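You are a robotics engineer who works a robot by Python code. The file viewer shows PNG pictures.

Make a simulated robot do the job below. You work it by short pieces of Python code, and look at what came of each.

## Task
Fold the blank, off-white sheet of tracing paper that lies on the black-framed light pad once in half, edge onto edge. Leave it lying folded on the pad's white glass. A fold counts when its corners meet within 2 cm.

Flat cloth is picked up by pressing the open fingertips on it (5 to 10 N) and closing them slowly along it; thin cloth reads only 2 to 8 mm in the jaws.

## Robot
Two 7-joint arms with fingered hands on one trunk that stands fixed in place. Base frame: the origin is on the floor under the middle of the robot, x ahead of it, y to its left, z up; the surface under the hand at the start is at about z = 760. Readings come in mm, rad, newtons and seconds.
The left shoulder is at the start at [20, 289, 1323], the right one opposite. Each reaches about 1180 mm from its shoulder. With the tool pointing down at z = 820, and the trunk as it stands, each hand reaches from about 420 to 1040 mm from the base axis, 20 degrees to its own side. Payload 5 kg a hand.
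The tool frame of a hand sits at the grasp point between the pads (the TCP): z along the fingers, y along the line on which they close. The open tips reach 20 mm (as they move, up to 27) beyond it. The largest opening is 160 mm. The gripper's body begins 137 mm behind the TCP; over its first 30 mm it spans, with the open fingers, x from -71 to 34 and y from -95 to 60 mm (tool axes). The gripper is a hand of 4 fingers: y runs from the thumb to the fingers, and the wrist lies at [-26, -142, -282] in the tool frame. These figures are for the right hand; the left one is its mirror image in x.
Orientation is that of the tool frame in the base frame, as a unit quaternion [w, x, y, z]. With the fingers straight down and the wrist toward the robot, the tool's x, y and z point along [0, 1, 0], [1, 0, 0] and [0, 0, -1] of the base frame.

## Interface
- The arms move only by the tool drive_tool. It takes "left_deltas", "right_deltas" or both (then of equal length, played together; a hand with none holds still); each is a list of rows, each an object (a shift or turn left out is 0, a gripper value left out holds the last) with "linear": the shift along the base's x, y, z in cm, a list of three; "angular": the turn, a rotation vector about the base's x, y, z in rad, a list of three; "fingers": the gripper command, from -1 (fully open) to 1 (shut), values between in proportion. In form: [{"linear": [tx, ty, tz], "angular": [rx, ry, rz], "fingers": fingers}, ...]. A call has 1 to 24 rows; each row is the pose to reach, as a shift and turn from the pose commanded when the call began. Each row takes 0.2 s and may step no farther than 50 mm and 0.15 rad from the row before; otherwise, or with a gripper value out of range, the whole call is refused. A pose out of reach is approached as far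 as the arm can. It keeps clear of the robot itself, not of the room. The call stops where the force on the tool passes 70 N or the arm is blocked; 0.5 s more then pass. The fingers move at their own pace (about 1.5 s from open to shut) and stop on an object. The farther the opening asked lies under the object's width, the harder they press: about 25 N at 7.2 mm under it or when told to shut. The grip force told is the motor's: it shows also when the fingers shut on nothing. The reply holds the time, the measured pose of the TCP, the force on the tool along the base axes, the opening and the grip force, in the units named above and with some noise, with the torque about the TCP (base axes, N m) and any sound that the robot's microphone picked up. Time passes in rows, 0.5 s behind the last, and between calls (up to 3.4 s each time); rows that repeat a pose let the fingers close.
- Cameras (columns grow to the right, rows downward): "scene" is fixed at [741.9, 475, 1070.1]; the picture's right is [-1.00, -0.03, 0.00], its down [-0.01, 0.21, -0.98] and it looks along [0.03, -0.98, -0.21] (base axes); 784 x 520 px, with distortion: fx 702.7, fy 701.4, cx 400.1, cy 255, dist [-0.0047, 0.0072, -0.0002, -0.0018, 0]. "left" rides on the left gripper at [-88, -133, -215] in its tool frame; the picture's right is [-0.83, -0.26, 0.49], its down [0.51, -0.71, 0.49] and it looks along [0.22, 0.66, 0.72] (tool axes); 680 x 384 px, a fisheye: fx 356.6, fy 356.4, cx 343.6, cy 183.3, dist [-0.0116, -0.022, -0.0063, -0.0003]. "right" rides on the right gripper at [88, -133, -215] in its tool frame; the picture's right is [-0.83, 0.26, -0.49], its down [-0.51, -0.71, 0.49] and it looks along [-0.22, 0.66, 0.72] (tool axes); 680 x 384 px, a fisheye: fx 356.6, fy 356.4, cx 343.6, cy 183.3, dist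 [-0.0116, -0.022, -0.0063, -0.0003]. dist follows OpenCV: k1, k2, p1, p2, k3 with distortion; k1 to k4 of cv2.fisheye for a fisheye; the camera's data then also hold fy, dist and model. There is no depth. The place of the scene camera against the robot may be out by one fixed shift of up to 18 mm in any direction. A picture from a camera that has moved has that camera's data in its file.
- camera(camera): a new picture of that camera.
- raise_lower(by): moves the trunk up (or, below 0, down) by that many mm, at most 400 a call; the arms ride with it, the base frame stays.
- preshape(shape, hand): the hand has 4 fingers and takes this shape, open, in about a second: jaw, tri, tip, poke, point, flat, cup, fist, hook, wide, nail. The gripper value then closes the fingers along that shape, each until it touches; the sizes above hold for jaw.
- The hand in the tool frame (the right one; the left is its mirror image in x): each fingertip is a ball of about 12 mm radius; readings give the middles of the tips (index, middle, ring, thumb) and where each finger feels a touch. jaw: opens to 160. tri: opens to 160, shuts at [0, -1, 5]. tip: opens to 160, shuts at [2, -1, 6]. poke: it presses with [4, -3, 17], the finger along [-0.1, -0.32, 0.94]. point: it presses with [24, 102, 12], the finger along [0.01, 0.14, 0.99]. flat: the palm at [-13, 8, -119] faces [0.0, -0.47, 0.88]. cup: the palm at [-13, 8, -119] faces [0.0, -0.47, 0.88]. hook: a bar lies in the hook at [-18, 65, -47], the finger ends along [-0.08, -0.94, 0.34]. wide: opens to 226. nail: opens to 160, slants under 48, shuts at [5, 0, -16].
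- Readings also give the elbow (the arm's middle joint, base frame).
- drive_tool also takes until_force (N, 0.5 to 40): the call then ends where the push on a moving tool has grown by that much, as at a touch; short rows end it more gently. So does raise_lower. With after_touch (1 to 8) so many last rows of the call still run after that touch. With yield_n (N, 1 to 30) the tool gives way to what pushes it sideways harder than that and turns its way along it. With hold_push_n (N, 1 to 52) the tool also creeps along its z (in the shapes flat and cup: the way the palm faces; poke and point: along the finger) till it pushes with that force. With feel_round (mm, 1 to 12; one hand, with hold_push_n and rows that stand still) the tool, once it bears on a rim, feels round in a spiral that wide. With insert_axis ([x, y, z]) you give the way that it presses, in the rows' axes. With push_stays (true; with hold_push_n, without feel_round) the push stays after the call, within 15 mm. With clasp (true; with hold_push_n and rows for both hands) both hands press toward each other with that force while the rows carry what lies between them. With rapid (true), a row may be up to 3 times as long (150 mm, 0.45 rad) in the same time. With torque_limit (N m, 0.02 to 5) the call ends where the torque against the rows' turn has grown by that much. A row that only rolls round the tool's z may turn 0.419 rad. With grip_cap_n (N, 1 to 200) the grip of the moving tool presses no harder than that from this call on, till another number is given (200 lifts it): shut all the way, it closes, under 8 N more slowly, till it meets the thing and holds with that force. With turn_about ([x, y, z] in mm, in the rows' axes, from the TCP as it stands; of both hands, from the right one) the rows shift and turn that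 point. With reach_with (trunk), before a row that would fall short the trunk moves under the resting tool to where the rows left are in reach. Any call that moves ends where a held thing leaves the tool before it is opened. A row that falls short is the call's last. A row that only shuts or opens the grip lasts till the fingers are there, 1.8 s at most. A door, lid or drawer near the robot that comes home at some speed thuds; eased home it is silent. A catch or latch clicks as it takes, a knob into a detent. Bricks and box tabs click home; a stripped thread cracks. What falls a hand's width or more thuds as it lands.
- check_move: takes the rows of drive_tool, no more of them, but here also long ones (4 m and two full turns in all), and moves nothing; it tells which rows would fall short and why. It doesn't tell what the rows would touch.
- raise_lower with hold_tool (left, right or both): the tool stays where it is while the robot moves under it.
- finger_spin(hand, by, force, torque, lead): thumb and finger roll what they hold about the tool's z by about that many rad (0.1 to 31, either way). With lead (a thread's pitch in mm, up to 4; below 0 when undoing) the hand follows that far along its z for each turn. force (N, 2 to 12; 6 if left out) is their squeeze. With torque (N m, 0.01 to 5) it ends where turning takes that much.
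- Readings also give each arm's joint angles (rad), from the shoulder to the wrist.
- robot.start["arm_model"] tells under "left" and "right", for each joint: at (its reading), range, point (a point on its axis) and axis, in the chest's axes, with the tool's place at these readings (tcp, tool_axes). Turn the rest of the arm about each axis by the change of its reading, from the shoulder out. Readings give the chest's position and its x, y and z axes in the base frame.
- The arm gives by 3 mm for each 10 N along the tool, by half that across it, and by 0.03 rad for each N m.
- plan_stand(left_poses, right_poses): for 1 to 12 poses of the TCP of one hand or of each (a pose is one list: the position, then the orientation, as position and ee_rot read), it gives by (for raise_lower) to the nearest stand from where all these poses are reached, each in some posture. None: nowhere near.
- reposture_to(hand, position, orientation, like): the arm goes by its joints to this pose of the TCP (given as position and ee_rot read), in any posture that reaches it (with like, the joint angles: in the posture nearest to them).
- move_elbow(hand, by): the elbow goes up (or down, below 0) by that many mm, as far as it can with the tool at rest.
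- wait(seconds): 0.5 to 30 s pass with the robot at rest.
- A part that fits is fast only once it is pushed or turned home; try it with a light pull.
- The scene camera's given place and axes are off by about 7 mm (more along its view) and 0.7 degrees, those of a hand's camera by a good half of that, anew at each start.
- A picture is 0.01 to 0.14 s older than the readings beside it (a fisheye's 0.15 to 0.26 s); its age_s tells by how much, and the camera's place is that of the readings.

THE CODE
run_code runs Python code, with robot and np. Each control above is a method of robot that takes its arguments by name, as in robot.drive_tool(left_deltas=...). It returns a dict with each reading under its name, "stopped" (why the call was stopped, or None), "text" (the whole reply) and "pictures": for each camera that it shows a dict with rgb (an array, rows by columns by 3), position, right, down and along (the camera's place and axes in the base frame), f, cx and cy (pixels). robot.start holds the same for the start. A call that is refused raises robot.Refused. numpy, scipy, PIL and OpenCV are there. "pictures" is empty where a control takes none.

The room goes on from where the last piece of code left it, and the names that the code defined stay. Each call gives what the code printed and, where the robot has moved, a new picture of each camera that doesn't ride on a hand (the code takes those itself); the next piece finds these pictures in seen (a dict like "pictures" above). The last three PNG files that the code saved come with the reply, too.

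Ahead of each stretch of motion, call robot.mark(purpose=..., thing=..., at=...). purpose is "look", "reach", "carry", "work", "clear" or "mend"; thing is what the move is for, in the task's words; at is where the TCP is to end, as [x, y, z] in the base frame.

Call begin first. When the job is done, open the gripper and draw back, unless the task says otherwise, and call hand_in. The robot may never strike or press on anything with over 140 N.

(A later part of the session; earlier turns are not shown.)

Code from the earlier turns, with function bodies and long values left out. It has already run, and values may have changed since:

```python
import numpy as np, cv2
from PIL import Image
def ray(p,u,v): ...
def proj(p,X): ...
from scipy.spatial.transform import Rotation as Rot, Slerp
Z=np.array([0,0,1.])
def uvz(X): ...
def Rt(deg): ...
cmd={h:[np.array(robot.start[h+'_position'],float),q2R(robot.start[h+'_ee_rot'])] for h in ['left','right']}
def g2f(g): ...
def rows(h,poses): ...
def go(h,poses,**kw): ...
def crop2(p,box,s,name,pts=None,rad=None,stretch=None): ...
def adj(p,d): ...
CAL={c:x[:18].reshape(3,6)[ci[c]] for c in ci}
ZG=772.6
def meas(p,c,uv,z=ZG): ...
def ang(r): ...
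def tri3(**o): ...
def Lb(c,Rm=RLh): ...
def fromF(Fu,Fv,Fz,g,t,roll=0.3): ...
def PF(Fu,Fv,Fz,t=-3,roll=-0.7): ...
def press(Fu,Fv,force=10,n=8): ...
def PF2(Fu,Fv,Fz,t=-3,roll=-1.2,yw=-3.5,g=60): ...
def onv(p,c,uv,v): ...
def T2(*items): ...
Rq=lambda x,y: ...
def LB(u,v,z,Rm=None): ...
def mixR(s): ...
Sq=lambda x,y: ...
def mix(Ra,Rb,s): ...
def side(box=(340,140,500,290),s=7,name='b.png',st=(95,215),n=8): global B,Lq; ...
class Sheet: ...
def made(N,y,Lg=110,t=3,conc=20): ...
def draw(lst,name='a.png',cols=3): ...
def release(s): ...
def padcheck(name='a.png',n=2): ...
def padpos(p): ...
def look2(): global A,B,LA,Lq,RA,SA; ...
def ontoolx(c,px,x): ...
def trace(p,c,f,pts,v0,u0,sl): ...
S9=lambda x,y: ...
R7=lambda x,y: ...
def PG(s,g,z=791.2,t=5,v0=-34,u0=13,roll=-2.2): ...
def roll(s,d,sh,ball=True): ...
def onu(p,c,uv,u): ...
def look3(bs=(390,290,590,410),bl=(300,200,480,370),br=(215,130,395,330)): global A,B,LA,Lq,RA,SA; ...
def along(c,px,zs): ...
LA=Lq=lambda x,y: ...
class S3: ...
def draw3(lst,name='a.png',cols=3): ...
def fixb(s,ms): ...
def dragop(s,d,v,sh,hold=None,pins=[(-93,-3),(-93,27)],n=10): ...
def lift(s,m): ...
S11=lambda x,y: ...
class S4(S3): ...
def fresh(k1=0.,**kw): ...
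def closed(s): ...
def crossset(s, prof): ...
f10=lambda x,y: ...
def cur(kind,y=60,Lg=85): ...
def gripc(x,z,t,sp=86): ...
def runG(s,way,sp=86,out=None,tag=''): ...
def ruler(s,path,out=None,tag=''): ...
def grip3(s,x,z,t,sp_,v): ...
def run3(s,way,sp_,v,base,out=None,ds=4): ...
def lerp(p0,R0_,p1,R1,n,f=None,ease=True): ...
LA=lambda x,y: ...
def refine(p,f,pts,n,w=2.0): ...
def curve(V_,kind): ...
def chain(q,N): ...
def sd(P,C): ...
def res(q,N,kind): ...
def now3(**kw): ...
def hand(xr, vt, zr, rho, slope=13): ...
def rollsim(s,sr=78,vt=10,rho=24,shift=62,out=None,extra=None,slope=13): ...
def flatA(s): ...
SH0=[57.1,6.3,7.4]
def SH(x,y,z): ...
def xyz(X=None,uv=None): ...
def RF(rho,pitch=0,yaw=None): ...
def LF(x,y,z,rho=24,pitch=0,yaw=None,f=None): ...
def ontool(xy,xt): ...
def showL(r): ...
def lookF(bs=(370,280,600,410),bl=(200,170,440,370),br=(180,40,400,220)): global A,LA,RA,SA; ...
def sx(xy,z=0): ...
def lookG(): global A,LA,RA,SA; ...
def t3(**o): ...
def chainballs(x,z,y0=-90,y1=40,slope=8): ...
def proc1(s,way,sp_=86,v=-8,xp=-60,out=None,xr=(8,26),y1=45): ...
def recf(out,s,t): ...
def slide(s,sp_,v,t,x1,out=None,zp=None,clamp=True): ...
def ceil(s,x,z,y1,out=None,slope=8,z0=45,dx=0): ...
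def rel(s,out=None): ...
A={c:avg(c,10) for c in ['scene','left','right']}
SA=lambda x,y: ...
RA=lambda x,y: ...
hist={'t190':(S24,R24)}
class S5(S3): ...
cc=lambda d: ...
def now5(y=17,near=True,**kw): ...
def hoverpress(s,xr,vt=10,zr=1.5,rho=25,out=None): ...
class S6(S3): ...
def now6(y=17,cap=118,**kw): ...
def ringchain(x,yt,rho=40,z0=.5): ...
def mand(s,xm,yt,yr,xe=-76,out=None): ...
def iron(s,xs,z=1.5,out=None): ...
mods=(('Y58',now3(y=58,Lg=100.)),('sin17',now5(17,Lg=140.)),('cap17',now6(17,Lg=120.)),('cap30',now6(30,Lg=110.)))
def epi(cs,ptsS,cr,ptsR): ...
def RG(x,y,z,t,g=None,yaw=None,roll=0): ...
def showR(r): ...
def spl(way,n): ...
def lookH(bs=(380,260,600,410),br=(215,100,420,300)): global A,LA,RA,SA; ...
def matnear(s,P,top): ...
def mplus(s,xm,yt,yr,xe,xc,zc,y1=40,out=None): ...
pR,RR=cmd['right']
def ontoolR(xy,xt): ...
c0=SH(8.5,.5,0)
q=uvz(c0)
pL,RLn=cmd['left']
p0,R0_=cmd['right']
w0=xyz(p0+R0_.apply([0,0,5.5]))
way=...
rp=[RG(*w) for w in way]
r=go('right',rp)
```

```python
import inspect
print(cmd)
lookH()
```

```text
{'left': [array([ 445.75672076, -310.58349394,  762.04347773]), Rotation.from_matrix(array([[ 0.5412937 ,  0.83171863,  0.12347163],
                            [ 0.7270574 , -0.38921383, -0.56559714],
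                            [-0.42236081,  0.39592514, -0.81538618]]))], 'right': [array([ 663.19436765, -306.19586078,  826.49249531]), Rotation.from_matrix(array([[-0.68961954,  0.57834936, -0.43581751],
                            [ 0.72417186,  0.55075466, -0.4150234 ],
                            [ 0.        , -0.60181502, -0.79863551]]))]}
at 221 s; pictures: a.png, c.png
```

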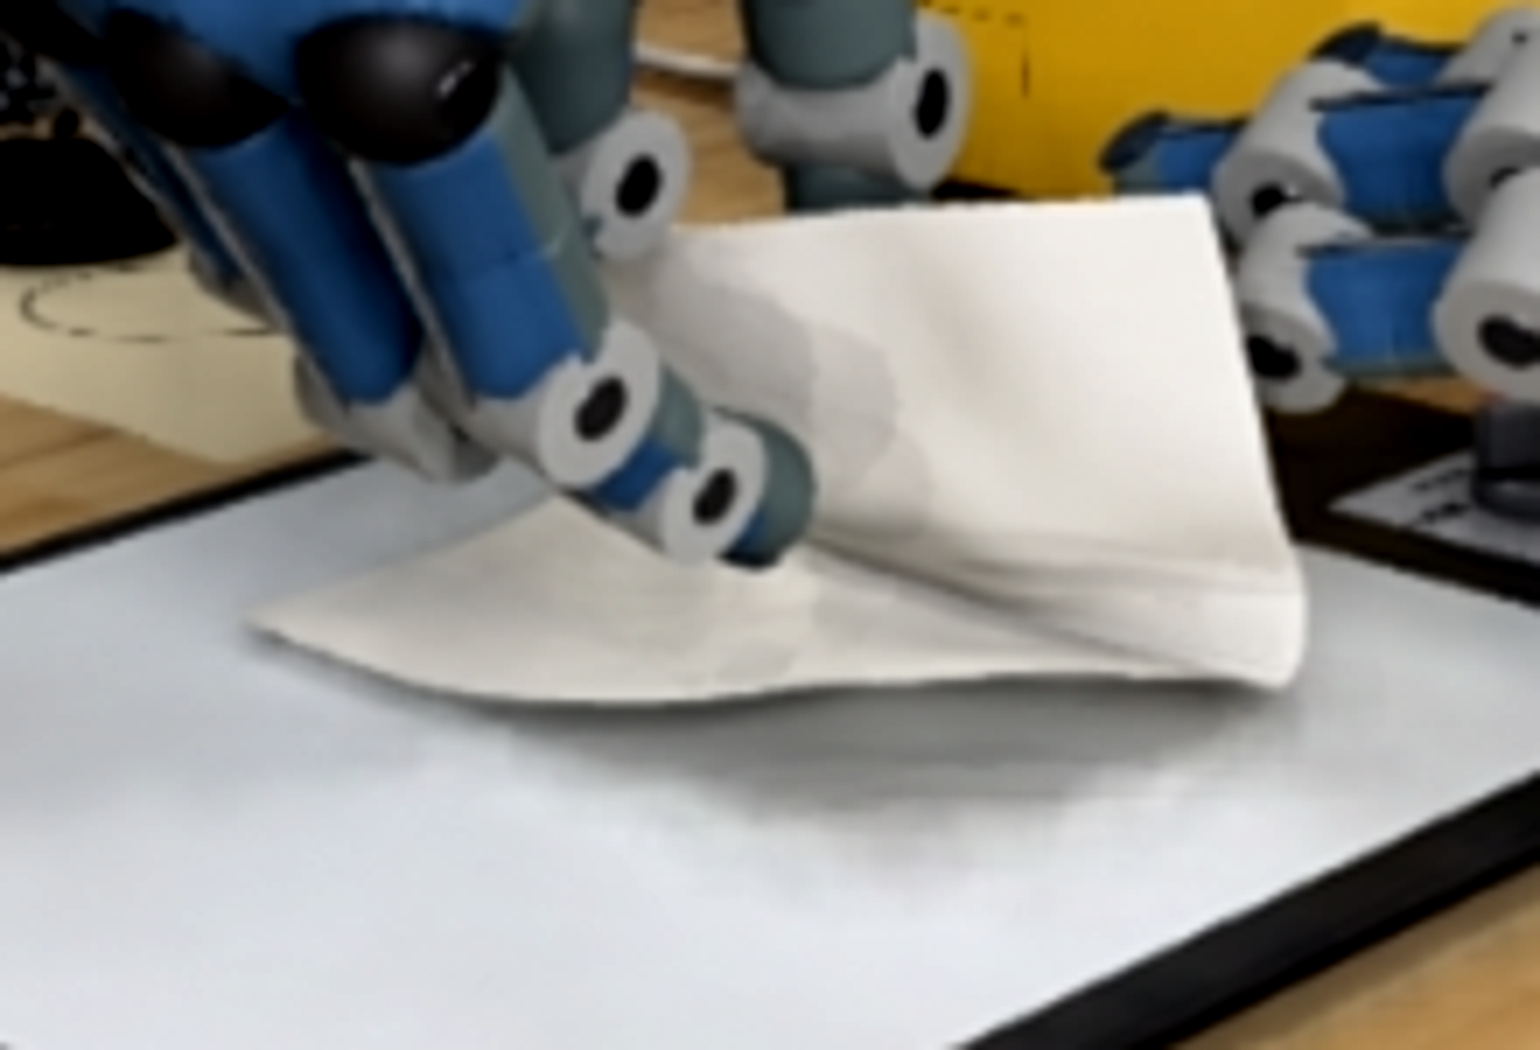

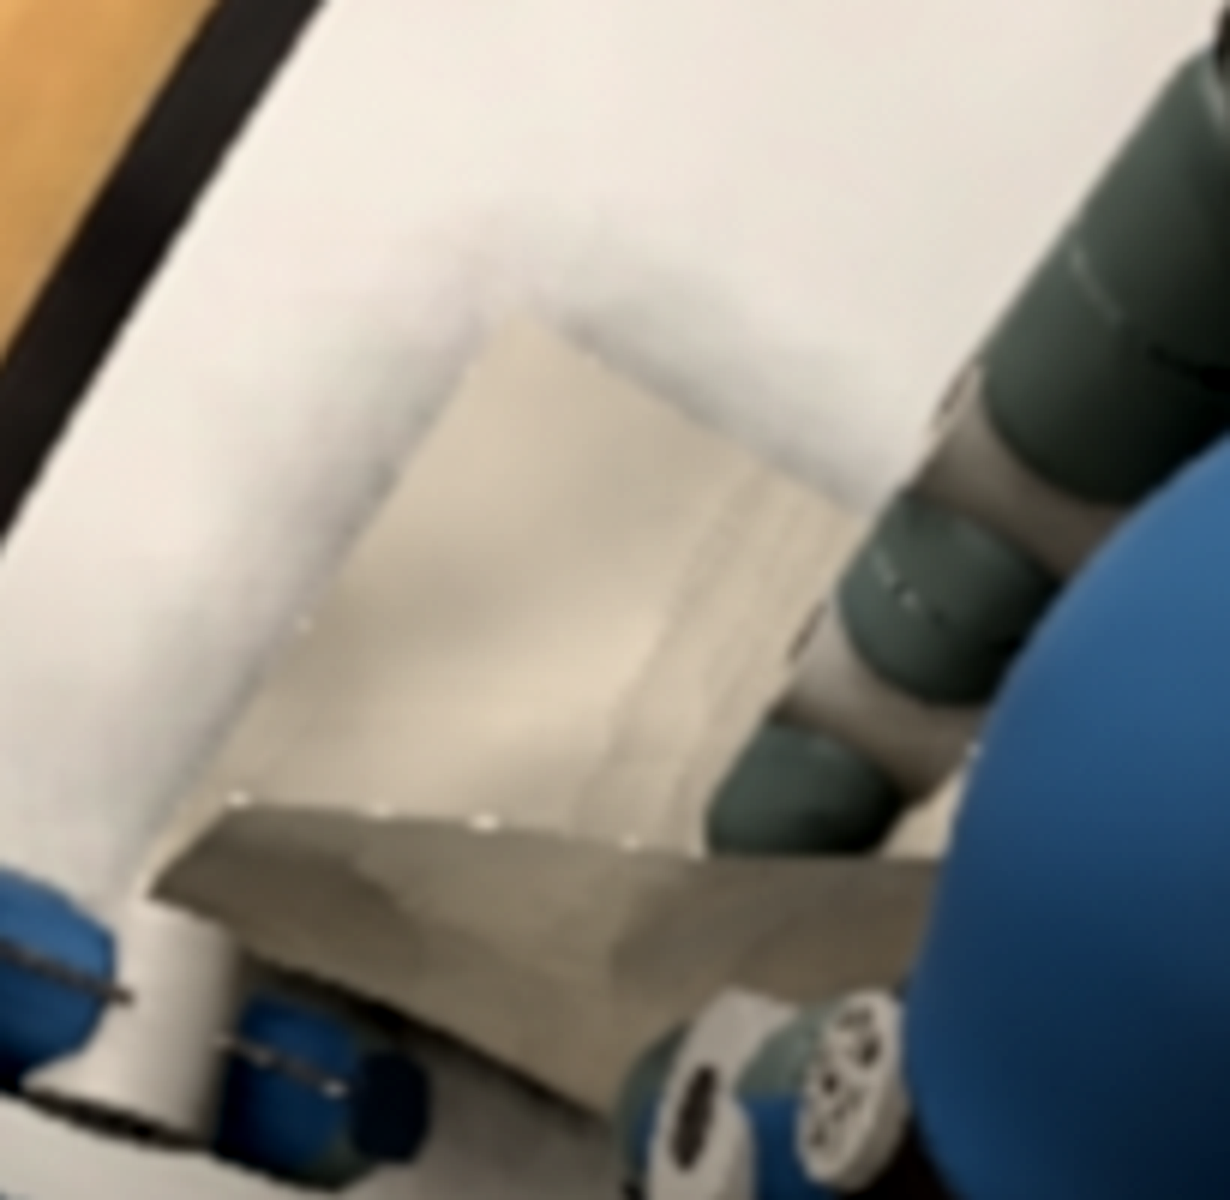

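```python
for c,n in (('scene','a.png'),('left','b.png'),('right','c.png')):
    im=Image.fromarray(A[c]['rgb']); im.resize((im.width*2,im.height*2),Image.BICUBIC).save(n)
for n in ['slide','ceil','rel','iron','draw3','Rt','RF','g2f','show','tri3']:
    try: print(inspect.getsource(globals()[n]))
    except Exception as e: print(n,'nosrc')
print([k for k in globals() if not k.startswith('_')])
```

```text
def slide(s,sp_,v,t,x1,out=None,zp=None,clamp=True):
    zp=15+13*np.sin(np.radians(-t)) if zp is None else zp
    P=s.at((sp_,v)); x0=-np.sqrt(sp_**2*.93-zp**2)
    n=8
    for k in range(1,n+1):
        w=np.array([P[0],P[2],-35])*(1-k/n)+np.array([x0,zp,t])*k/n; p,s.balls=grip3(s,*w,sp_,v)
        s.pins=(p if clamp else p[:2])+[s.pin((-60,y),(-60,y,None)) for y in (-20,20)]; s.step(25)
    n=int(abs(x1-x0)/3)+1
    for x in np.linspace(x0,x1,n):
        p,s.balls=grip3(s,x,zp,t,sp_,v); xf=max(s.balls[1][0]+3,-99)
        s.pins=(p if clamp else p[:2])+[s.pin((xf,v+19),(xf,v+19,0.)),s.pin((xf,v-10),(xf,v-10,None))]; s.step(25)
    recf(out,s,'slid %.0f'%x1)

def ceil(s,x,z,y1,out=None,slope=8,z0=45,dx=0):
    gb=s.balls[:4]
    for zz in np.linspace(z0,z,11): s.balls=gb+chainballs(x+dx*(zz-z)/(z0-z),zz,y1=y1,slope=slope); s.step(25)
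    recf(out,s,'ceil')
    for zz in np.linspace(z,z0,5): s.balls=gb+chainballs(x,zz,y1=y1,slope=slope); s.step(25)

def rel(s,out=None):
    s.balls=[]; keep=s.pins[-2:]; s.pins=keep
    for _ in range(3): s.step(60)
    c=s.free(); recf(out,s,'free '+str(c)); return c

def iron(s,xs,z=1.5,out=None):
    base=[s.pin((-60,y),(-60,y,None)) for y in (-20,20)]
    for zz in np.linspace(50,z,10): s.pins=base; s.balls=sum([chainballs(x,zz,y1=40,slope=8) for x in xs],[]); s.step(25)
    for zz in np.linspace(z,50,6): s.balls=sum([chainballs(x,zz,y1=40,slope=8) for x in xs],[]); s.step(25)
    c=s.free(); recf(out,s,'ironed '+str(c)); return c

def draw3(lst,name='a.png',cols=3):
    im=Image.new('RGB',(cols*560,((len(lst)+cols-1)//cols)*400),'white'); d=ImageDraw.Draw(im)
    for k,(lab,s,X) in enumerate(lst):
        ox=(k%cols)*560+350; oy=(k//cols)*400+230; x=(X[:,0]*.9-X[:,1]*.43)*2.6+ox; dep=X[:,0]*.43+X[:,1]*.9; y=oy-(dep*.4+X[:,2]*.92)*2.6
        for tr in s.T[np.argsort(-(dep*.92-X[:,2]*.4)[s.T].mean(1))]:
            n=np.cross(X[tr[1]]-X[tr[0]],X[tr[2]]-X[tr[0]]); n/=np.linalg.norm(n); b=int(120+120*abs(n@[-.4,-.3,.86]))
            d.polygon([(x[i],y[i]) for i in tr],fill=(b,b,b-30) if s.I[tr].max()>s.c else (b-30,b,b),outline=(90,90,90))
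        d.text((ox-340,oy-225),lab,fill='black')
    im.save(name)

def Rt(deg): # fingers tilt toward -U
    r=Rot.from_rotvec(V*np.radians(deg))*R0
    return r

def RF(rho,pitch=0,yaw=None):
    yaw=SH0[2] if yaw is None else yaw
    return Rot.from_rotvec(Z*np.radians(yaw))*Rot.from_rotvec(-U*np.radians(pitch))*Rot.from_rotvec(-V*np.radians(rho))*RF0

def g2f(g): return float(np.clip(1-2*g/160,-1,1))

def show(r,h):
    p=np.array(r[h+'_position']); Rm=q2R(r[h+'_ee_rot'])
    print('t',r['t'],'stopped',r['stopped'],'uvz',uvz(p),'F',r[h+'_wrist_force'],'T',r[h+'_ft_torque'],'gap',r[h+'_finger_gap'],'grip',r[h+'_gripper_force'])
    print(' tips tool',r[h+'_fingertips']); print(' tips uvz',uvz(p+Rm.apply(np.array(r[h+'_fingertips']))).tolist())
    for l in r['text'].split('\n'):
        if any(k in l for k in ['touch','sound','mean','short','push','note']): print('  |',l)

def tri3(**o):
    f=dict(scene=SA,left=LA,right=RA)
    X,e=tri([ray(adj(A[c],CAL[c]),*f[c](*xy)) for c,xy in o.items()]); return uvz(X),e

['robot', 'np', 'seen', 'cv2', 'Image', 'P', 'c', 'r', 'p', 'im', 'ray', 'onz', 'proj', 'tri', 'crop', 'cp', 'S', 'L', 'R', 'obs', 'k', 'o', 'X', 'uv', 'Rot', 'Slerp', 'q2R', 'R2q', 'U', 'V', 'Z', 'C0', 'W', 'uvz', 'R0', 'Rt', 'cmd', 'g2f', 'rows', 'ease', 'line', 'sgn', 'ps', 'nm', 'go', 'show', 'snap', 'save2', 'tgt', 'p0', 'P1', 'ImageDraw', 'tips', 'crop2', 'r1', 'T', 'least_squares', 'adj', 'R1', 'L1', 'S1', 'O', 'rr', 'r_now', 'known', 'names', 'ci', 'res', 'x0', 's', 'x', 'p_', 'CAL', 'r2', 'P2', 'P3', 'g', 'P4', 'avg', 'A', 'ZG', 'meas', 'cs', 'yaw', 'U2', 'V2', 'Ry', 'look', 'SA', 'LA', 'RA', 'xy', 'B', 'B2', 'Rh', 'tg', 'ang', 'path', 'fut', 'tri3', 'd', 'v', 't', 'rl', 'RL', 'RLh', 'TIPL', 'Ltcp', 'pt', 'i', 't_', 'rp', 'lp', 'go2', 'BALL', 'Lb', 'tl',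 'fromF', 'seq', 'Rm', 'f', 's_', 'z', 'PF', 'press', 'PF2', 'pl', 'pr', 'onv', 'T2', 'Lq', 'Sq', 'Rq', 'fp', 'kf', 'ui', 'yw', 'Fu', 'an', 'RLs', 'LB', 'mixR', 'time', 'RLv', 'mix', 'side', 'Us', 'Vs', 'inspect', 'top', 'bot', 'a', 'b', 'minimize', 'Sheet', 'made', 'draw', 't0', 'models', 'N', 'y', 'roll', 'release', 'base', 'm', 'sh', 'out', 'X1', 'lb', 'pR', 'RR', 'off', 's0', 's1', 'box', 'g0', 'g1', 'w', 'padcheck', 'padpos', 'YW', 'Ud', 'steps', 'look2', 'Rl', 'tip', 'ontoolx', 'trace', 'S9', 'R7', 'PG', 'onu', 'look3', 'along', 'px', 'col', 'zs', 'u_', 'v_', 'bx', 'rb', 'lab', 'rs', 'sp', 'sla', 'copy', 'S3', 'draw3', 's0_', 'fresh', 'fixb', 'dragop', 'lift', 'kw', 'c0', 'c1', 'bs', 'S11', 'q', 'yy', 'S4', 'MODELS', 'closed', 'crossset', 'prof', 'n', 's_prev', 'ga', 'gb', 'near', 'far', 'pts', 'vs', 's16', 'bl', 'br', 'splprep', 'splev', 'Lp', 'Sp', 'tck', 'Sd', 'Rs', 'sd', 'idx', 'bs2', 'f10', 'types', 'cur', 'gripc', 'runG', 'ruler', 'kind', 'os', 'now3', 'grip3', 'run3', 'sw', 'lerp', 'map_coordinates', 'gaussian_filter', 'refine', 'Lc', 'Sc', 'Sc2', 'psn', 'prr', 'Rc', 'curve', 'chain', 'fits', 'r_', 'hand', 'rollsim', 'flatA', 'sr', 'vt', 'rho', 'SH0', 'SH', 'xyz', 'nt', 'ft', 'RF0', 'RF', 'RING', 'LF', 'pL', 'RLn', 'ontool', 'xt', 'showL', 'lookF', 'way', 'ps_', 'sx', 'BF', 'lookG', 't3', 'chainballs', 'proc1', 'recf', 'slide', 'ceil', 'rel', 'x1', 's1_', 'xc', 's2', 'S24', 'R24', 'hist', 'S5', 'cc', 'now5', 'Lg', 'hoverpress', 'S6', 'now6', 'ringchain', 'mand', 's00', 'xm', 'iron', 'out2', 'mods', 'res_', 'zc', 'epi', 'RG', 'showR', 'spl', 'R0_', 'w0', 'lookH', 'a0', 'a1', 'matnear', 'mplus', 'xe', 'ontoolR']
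at 221 s; pictures: a.png, b.png, c.png
```

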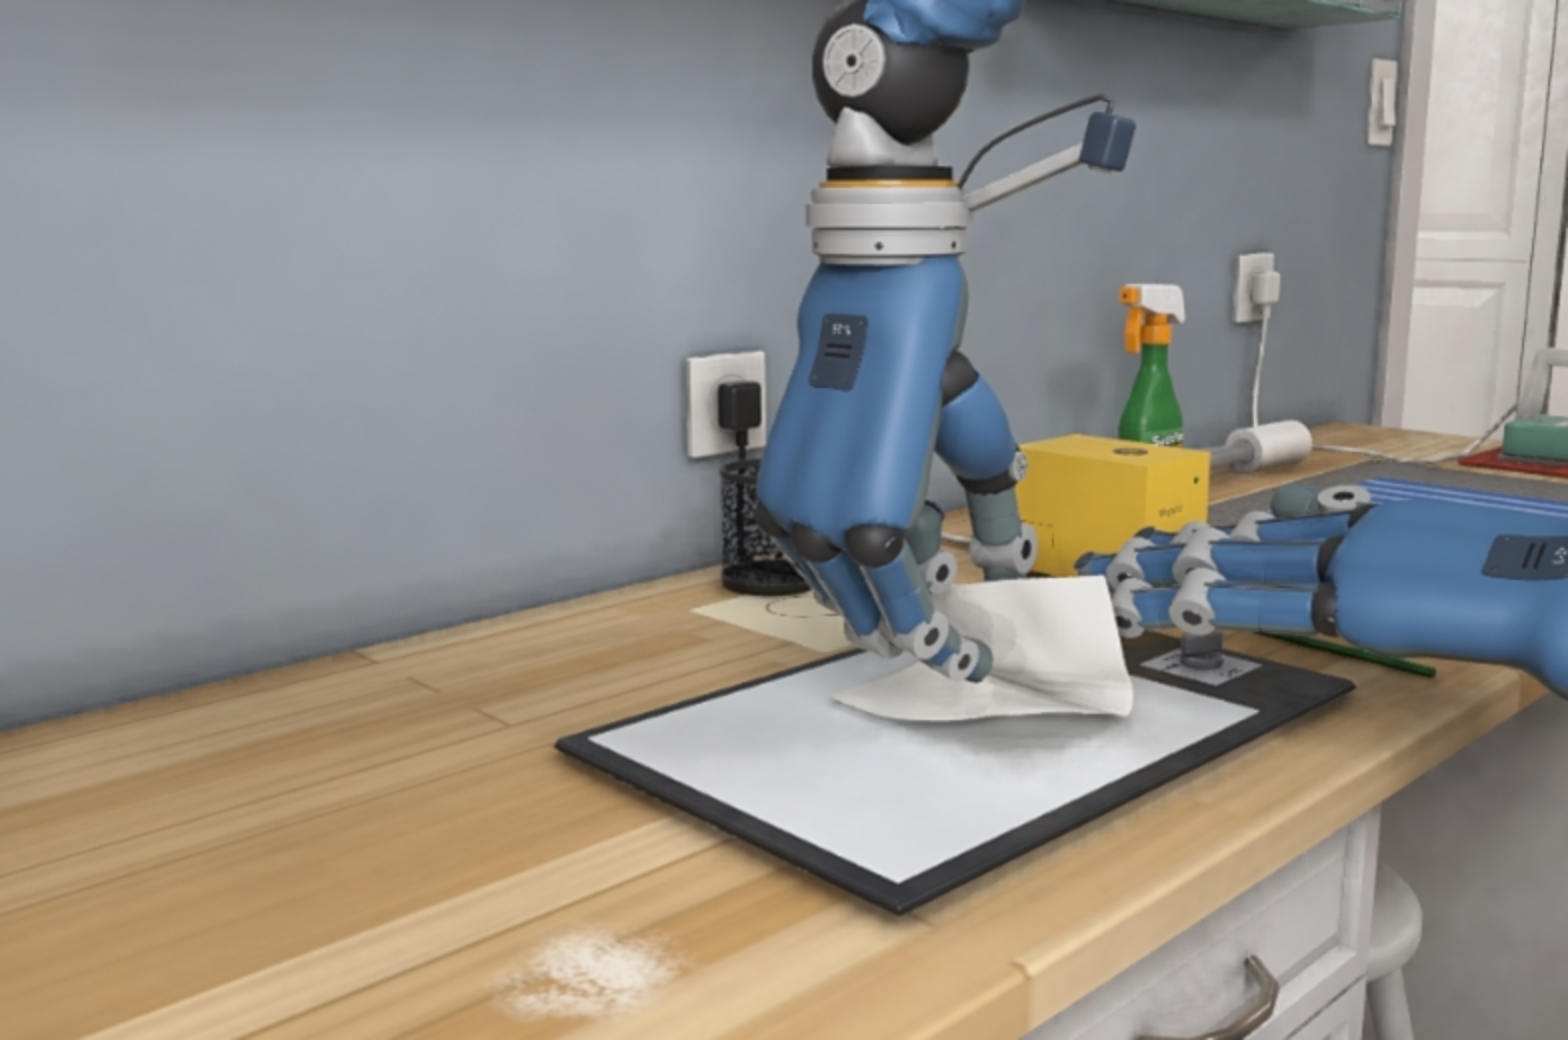

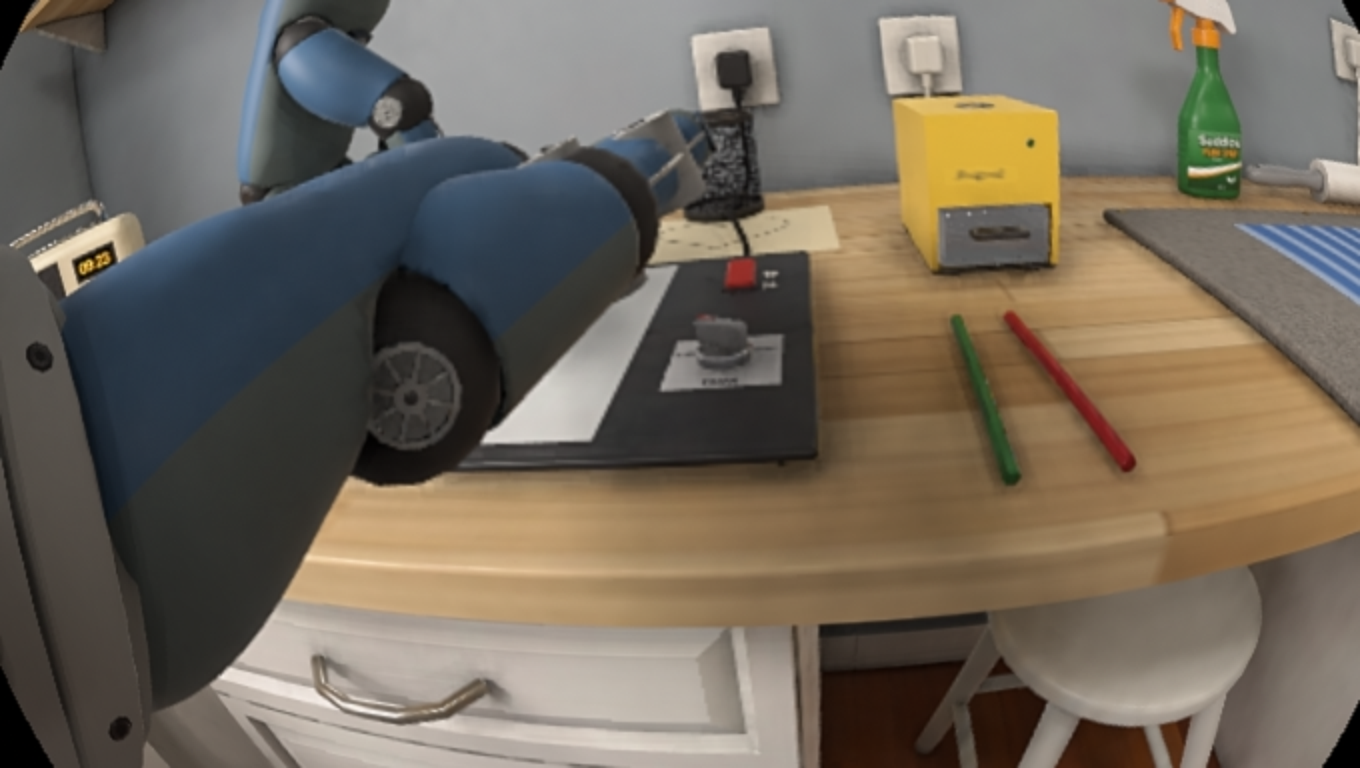

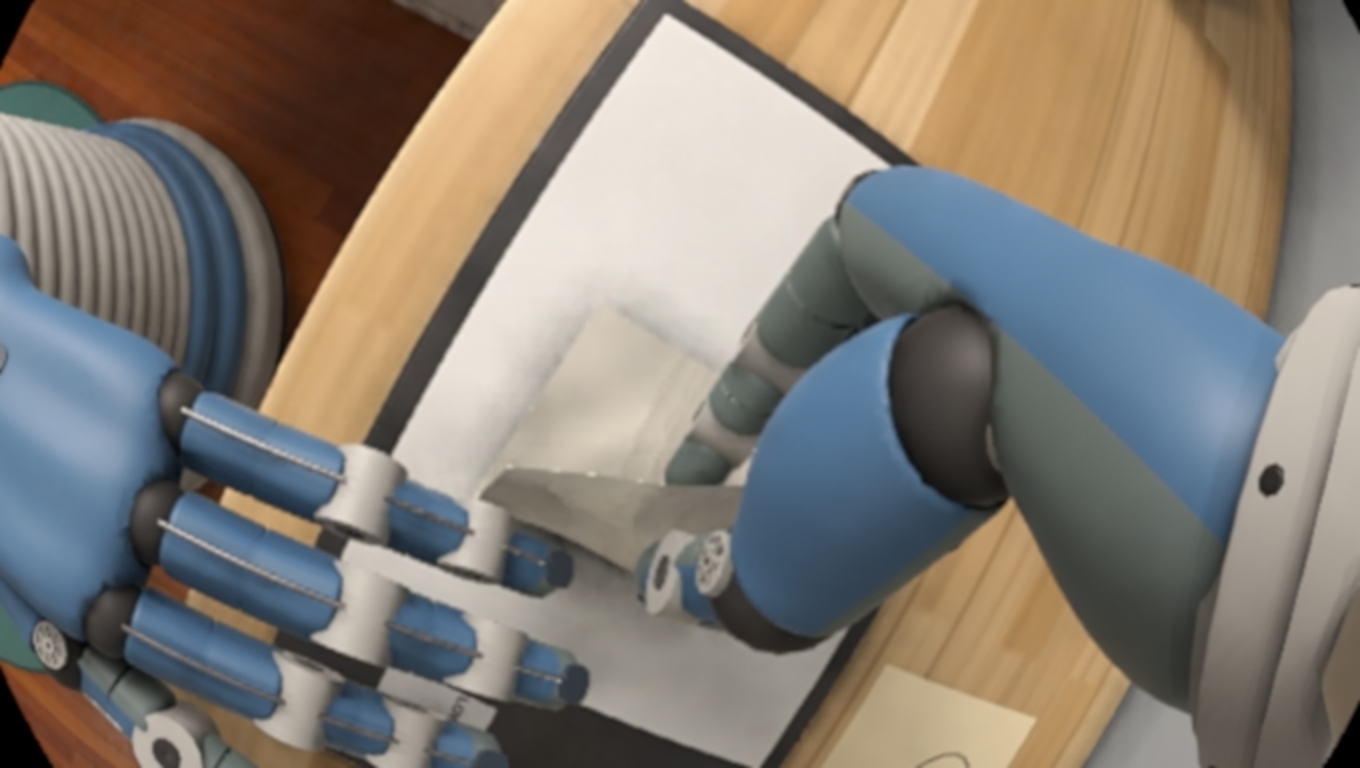

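```python
print('bot corner',t3(scene=(248,622),right=(520,308)))
print('apex',t3(scene=(1290,680),right=(143,880)))
print('flap corner',t3(scene=(1208,196),right=(235,800)))
epi('scene',[(248,622),(400,680),(560,702),(800,692),(1050,676),(1280,686)],'right',[(430,430),(350,560),(280,660),(200,790)])
epi('scene',[(1208,196),(1000,201),(800,213),(670,230)],'right',[(380,810),(490,822),(630,845),(780,855),(930,860)])
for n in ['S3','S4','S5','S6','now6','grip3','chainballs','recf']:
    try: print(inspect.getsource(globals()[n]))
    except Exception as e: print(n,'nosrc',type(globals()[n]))
```

```text
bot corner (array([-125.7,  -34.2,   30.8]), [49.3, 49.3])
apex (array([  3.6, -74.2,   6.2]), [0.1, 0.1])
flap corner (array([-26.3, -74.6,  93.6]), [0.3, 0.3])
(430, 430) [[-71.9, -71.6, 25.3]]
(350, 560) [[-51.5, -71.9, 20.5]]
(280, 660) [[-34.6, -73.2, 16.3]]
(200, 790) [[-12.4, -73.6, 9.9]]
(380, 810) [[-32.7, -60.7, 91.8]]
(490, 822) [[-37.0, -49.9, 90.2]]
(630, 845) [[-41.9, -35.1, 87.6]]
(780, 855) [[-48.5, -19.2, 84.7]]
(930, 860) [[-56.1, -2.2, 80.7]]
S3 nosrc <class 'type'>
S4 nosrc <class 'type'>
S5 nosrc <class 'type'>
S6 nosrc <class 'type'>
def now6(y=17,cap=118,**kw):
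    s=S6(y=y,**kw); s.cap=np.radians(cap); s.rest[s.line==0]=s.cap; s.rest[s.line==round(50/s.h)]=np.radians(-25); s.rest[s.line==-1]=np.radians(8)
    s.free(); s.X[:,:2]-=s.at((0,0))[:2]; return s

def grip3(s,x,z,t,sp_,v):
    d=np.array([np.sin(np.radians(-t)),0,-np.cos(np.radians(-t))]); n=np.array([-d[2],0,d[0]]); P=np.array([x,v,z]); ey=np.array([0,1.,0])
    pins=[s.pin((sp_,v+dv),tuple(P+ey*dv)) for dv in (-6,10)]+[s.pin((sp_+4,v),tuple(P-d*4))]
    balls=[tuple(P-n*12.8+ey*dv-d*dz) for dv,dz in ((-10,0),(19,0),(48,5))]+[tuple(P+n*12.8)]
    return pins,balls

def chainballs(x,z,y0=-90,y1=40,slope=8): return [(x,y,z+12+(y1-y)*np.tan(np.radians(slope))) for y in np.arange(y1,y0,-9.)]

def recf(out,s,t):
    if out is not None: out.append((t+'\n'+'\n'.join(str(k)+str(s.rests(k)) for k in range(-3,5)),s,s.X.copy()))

at 221 s; pictures: none, as the robot has not moved
```

```python
def ppt(c,pts,box,s):
    p=adj(A[c],CAL[c])
    return [tuple(np.round((np.array(proj(p,SH(*q))[0])-box[:2]+.5)*s-.5)) for q in pts]
pts=[(-97,-70,31),(-97,72,1),(-97,0,5),(-97,-35,15),(-72,-72,25),(0,-74,6),(0,74,16),(-50,74,3),(-72,65,80),(-50.7,-3.8,34.9)]
for q,a in zip(pts,ppt('scene',pts,(380,260,600,410),7)): print(q,a)
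pp=adj(A['scene'],CAL['scene'])
crop2(pp,(380,260,600,410),7,'a.png',pts=[SH(*q) for q in pts],stretch=(100,240))
```

```text
(-97, -70, 31) (np.float64(882.0), np.float64(681.0))
(-97, 72, 1) (np.float64(226.0), np.float64(632.0))
(-97, 0, 5) (np.float64(535.0), np.float64(721.0))
(-97, -35, 15) (np.float64(702.0), np.float64(720.0))
(-72, -72, 25) (np.float64(995.0), np.float64(681.0))
(0, -74, 6) (np.float64(1277.0), np.float64(686.0))
(0, 74, 16) (np.float64(602.0), np.float64(426.0))
(-50, 74, 3) (np.float64(411.0), np.float64(556.0))
(-72, 65, 80) (np.float64(361.0), np.float64(168.0))
(-50.7, -3.8, 34.9) (np.float64(747.0), np.float64(486.0))
at 221 s; pictures: a.png
```

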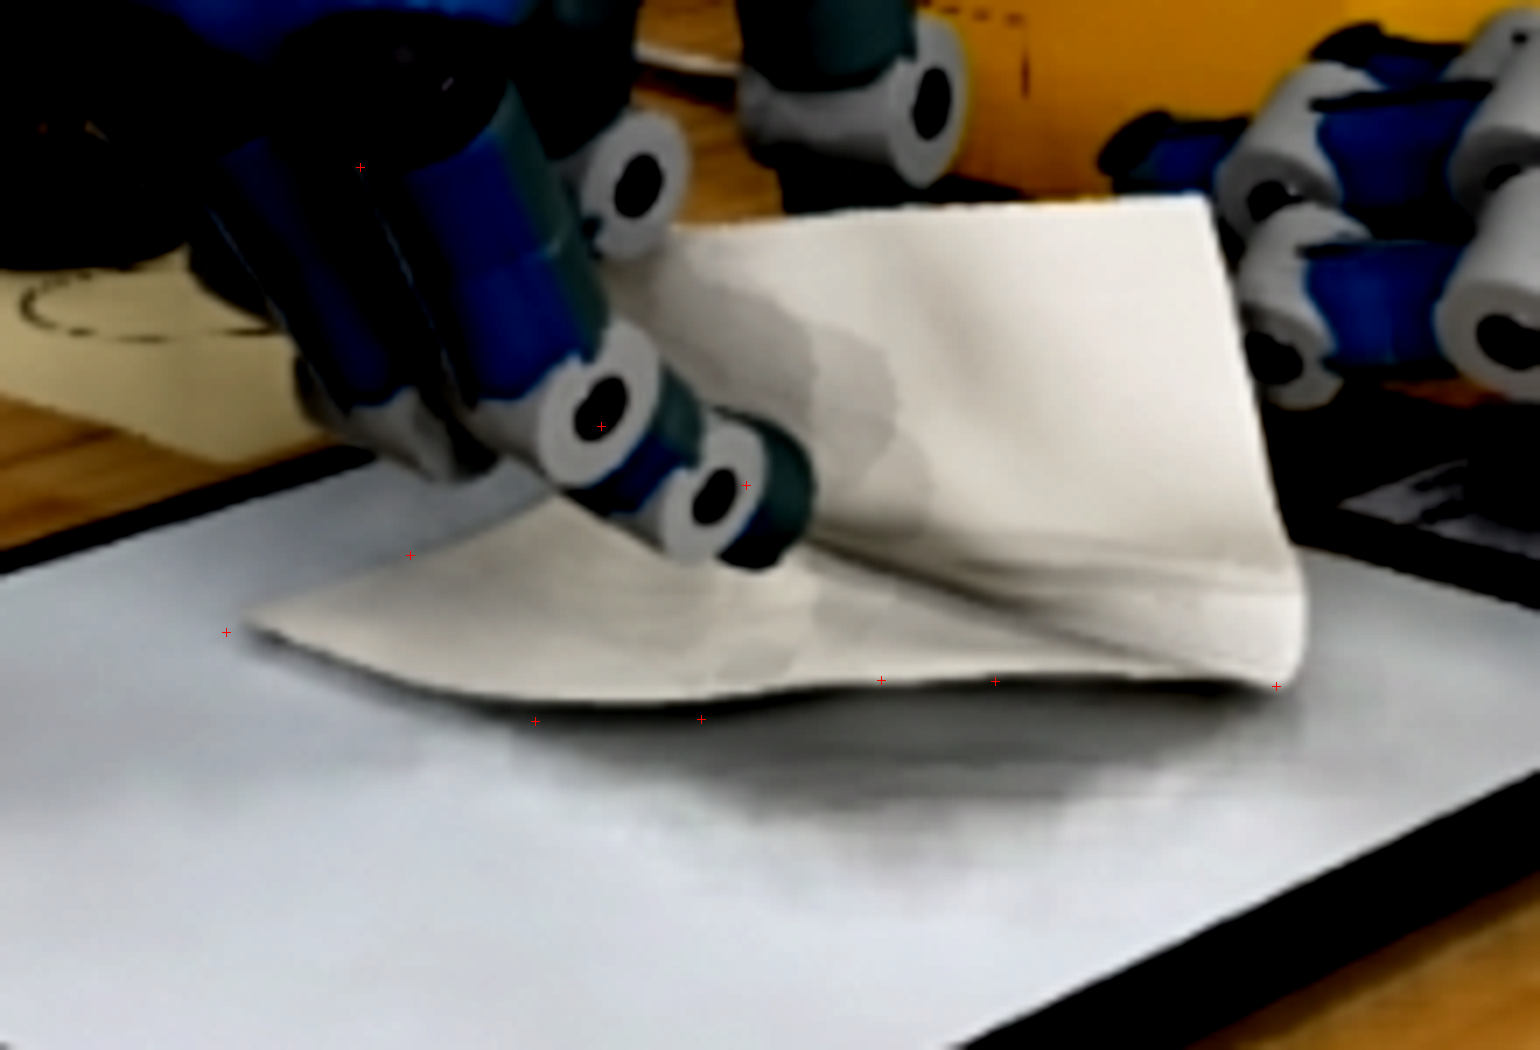

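```python
def RG2(x,y,z,t,g=None,phi=-10,yaw=None):
    Rm=Rot.from_rotvec(Z*np.radians(SH0[2] if yaw is None else yaw))*Rt(t)*Rot.from_rotvec([0,np.radians(phi),0])
    return (SH(x,y,z)-Rm.apply([0,0,5.5]),Rm,None if g is None else g2f(g))
ps=[RG2(-35.3,-2,49.5,-37,20,-3),RG2(-35.6,-2,49.5,-37.5,18,-7),RG2(-36,-2,49.5,-38,14,-10),RG2(-36,-2,49.5,-38,0,-10)]
print(robot.check_move(right_deltas=rows('right',ps+[RG2(-53,-2,21.5,-42,0),RG2(-80,-2,21.5,-42,0)]))['text'])
robot.mark(purpose='reach',thing='flap of the tracing paper',at=[float(v) for v in ps[-1][0]])
r=go('right',ps,grip_cap_n=5); showR(r)
lookH()
```

```text
every row is in reach
right fingertips at the last pose, as now bent (base frame): [[703.0, -266.0, 777.0], [730.0, -245.0, 857.0], [754.0, -258.0, 874.0], [680.0, -290.0, 809.0]]
t 223.3 stopped None uvz [ 38.5   1.5 825. ] F [0.0, 0.7, 0.1] T [0.04, 0.01, 0.01] gap 0.0 grip 4.7
 tips tool [[4.1, 9.3, 7.9], [-14.8, -6.0, -75.5], [-45.1, -11.3, -89.2], [-0.1, -14.1, 5.1]]
 tips uvz [[36.4, -1.1, 812.6], [-4.1, 3.8, 889.3], [-10.8, 31.4, 907.4], [52.7, 2.2, 829.7]]
 R pinch [-36.4  -0.9  48.1] tips [[-41.8, -4.5, 40.0], [-82.4, -0.6, 116.7], [-89.8, 26.8, 134.8], [-25.6, -0.8, 57.1]] F uvz -0.5 -0.5 0.1
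at 226 s; pictures: scene, a.png, c.png
```

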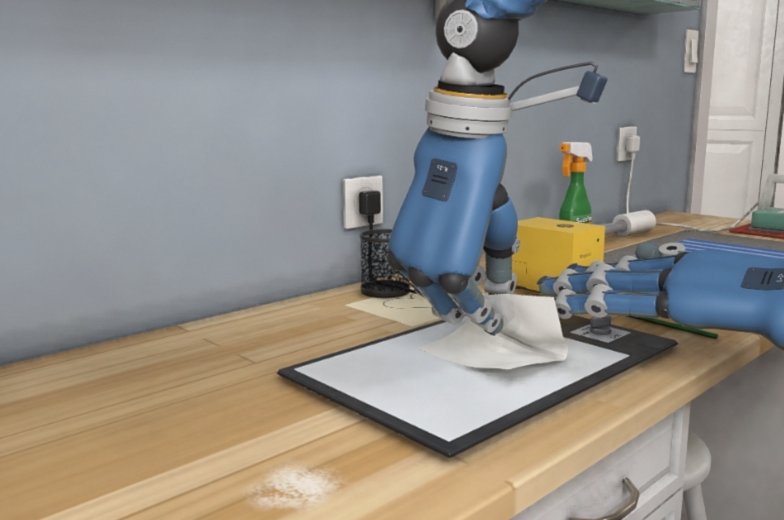

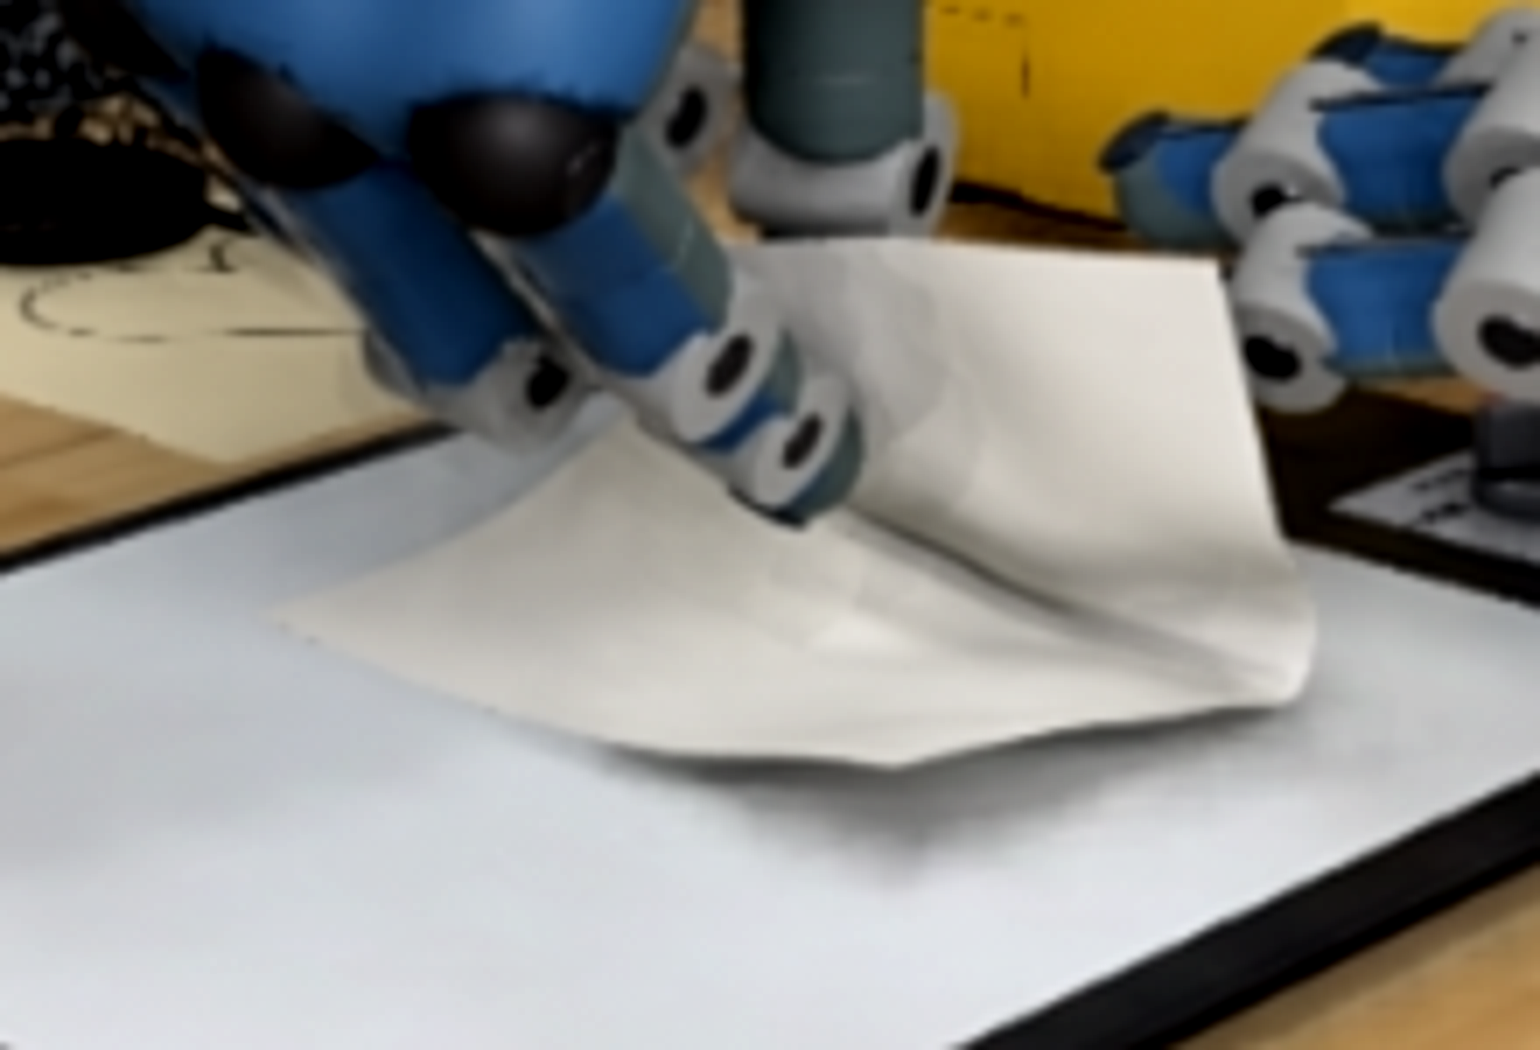

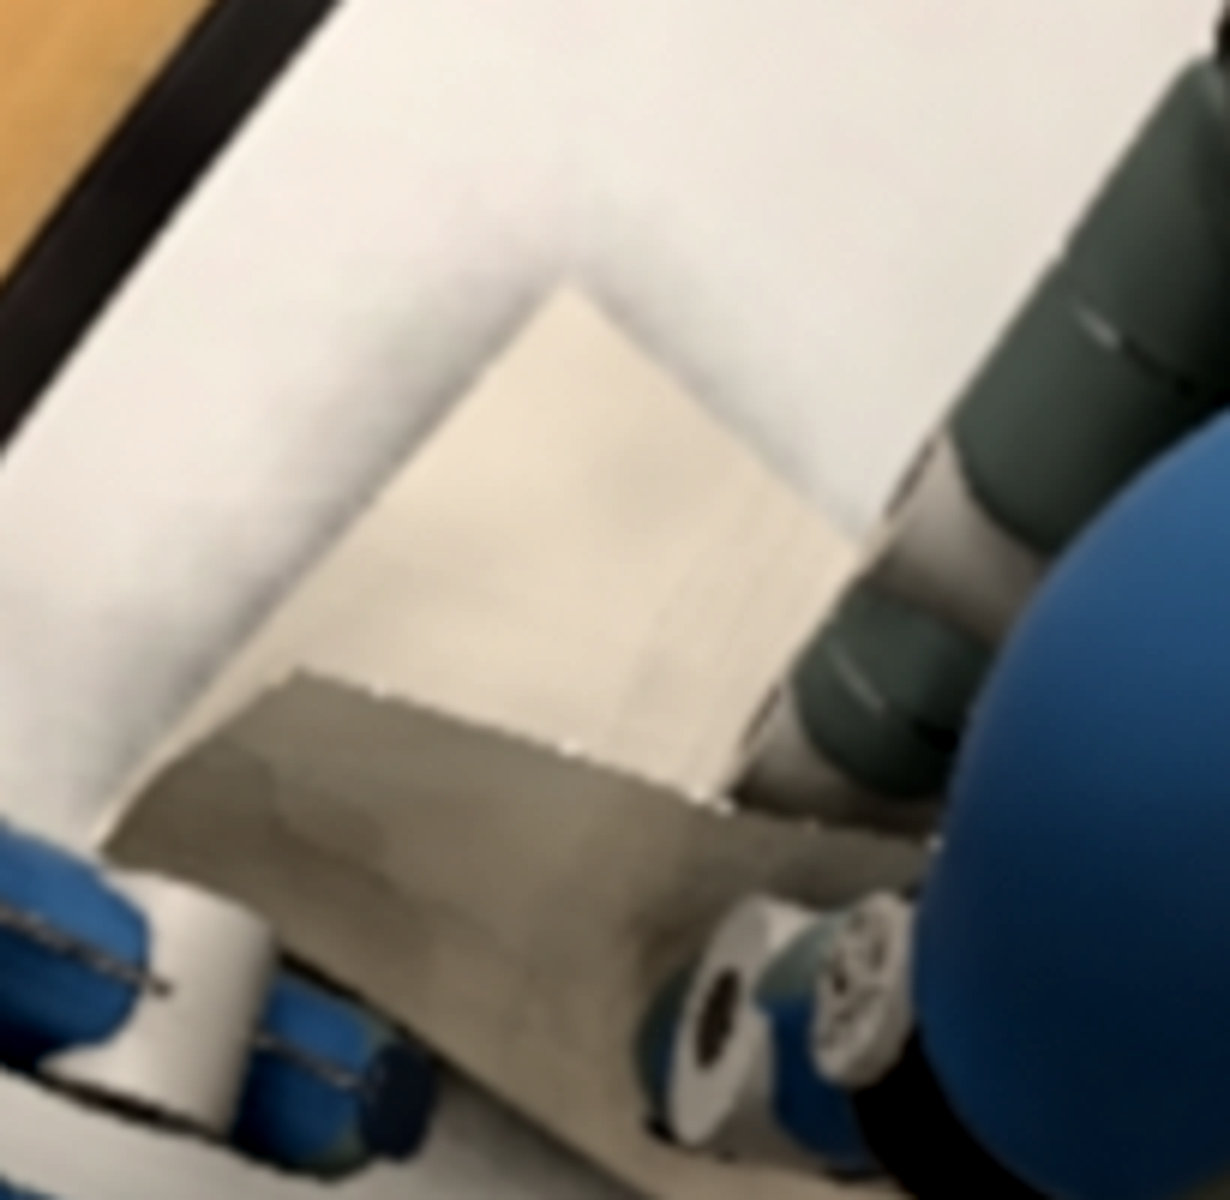

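```python
print('bot corner',t3(scene=(897,768),right=(568,283)))
print('apex',t3(scene=(1292,700),right=(100,838)))
print('flap corner',t3(scene=(1215,262),right=(297,668)))
print('far bot corner',sx((268,612),1))
epi('scene',[(1215,262),(1060,252),(900,239),(740,243)],'right',[(380,690),(570,745),(710,800),(810,827),(930,845)])
print(mods if not isinstance(mods,dict) else list(mods))
def tip_low(t,z):
    p,Rm,_=RG2(-50,-2,z,t); return xyz(p+Rm.apply([4.1,9.3,7.9]))
for t in (-38,-42,-46): print(t,tip_low(t,21.5))
```

```text
bot corner (array([-92. , -69.5,  15.6]), [0.0, 0.0])
apex (array([  7.3, -73.1,   1.3]), [0.8, 0.8])
flap corner (array([-35.6, -83.2,  86.5]), [0.1, 0.1])
far bot corner [-84.8  74.3   1. ]
(380, 690) [[-38.6, -74.8, 85.9]]
(570, 745) [[-45.1, -54.8, 84.7]]
(710, 800) [[-48.9, -37.9, 83.4]]
(810, 827) [[-52.7, -25.9, 82.1]]
(930, 845) [[-58.8, -11.1, 79.7]]
(('Y58', <S4 object at 0x7f02356239d0>), ('sin17', <S5 object at 0x7f0235623ed0>), ('cap17', <S6 object at 0x7f0233e18910>), ('cap30', <S6 object at 0x7f0233e18cd0>))
-38 [-55.5  -5.7  13.4]
-42 [-54.9  -5.6  13. ]
-46 [-54.3  -5.6  12.7]
at 226 s; pictures: none, as the robot has not moved
```

```python
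w=spl([(-36,-2,49.5,-38),(-42,-2,38,-40),(-46,-2,27,-42),(-46.5,-2,24,-42)],7)
ps=[RG2(*q) for q in w]; ps+= [ps[-1]]*3
robot.mark(purpose='work',thing='fold of the tracing paper',at=[float(v) for v in ps[-1][0]])
r=go('right',ps); showR(r)
lookH()
```

```text
t 228.2 stopped None uvz [2.830e+01 7.000e-01 7.989e+02] F [-0.7, 1.0, 0.0] T [-0.01, -0.03, 0.0] gap 0.0 grip 3.1
 tips tool [[3.8, 9.9, 7.2], [-14.6, -5.1, -84.5], [-44.5, -8.6, -96.3], [-0.1, -14.1, 5.1]]
 tips uvz [[26.1, -1.7, 786.5], [-25.4, 1.4, 866.0], [-33.5, 29.0, 880.8], [42.1, 1.4, 804.6]]
  | left_mean force: [-0.03, -0.27, 0.27]
  | right_mean force: [-0.01, -0.01, 0.85]
  | right_touch: [[7.5, 15.0, 21.1], -, -, -]
 R pinch [-46.4  -1.9  22.3] tips [[-52.1, -5.4, 13.9], [-103.6, -3.5, 93.4], [-112.4, 23.9, 108.2], [-36.2, -1.9, 32.0]] F uvz 0.0 0.0 0.8
at 228 s; pictures: scene, a.png, c.png
```

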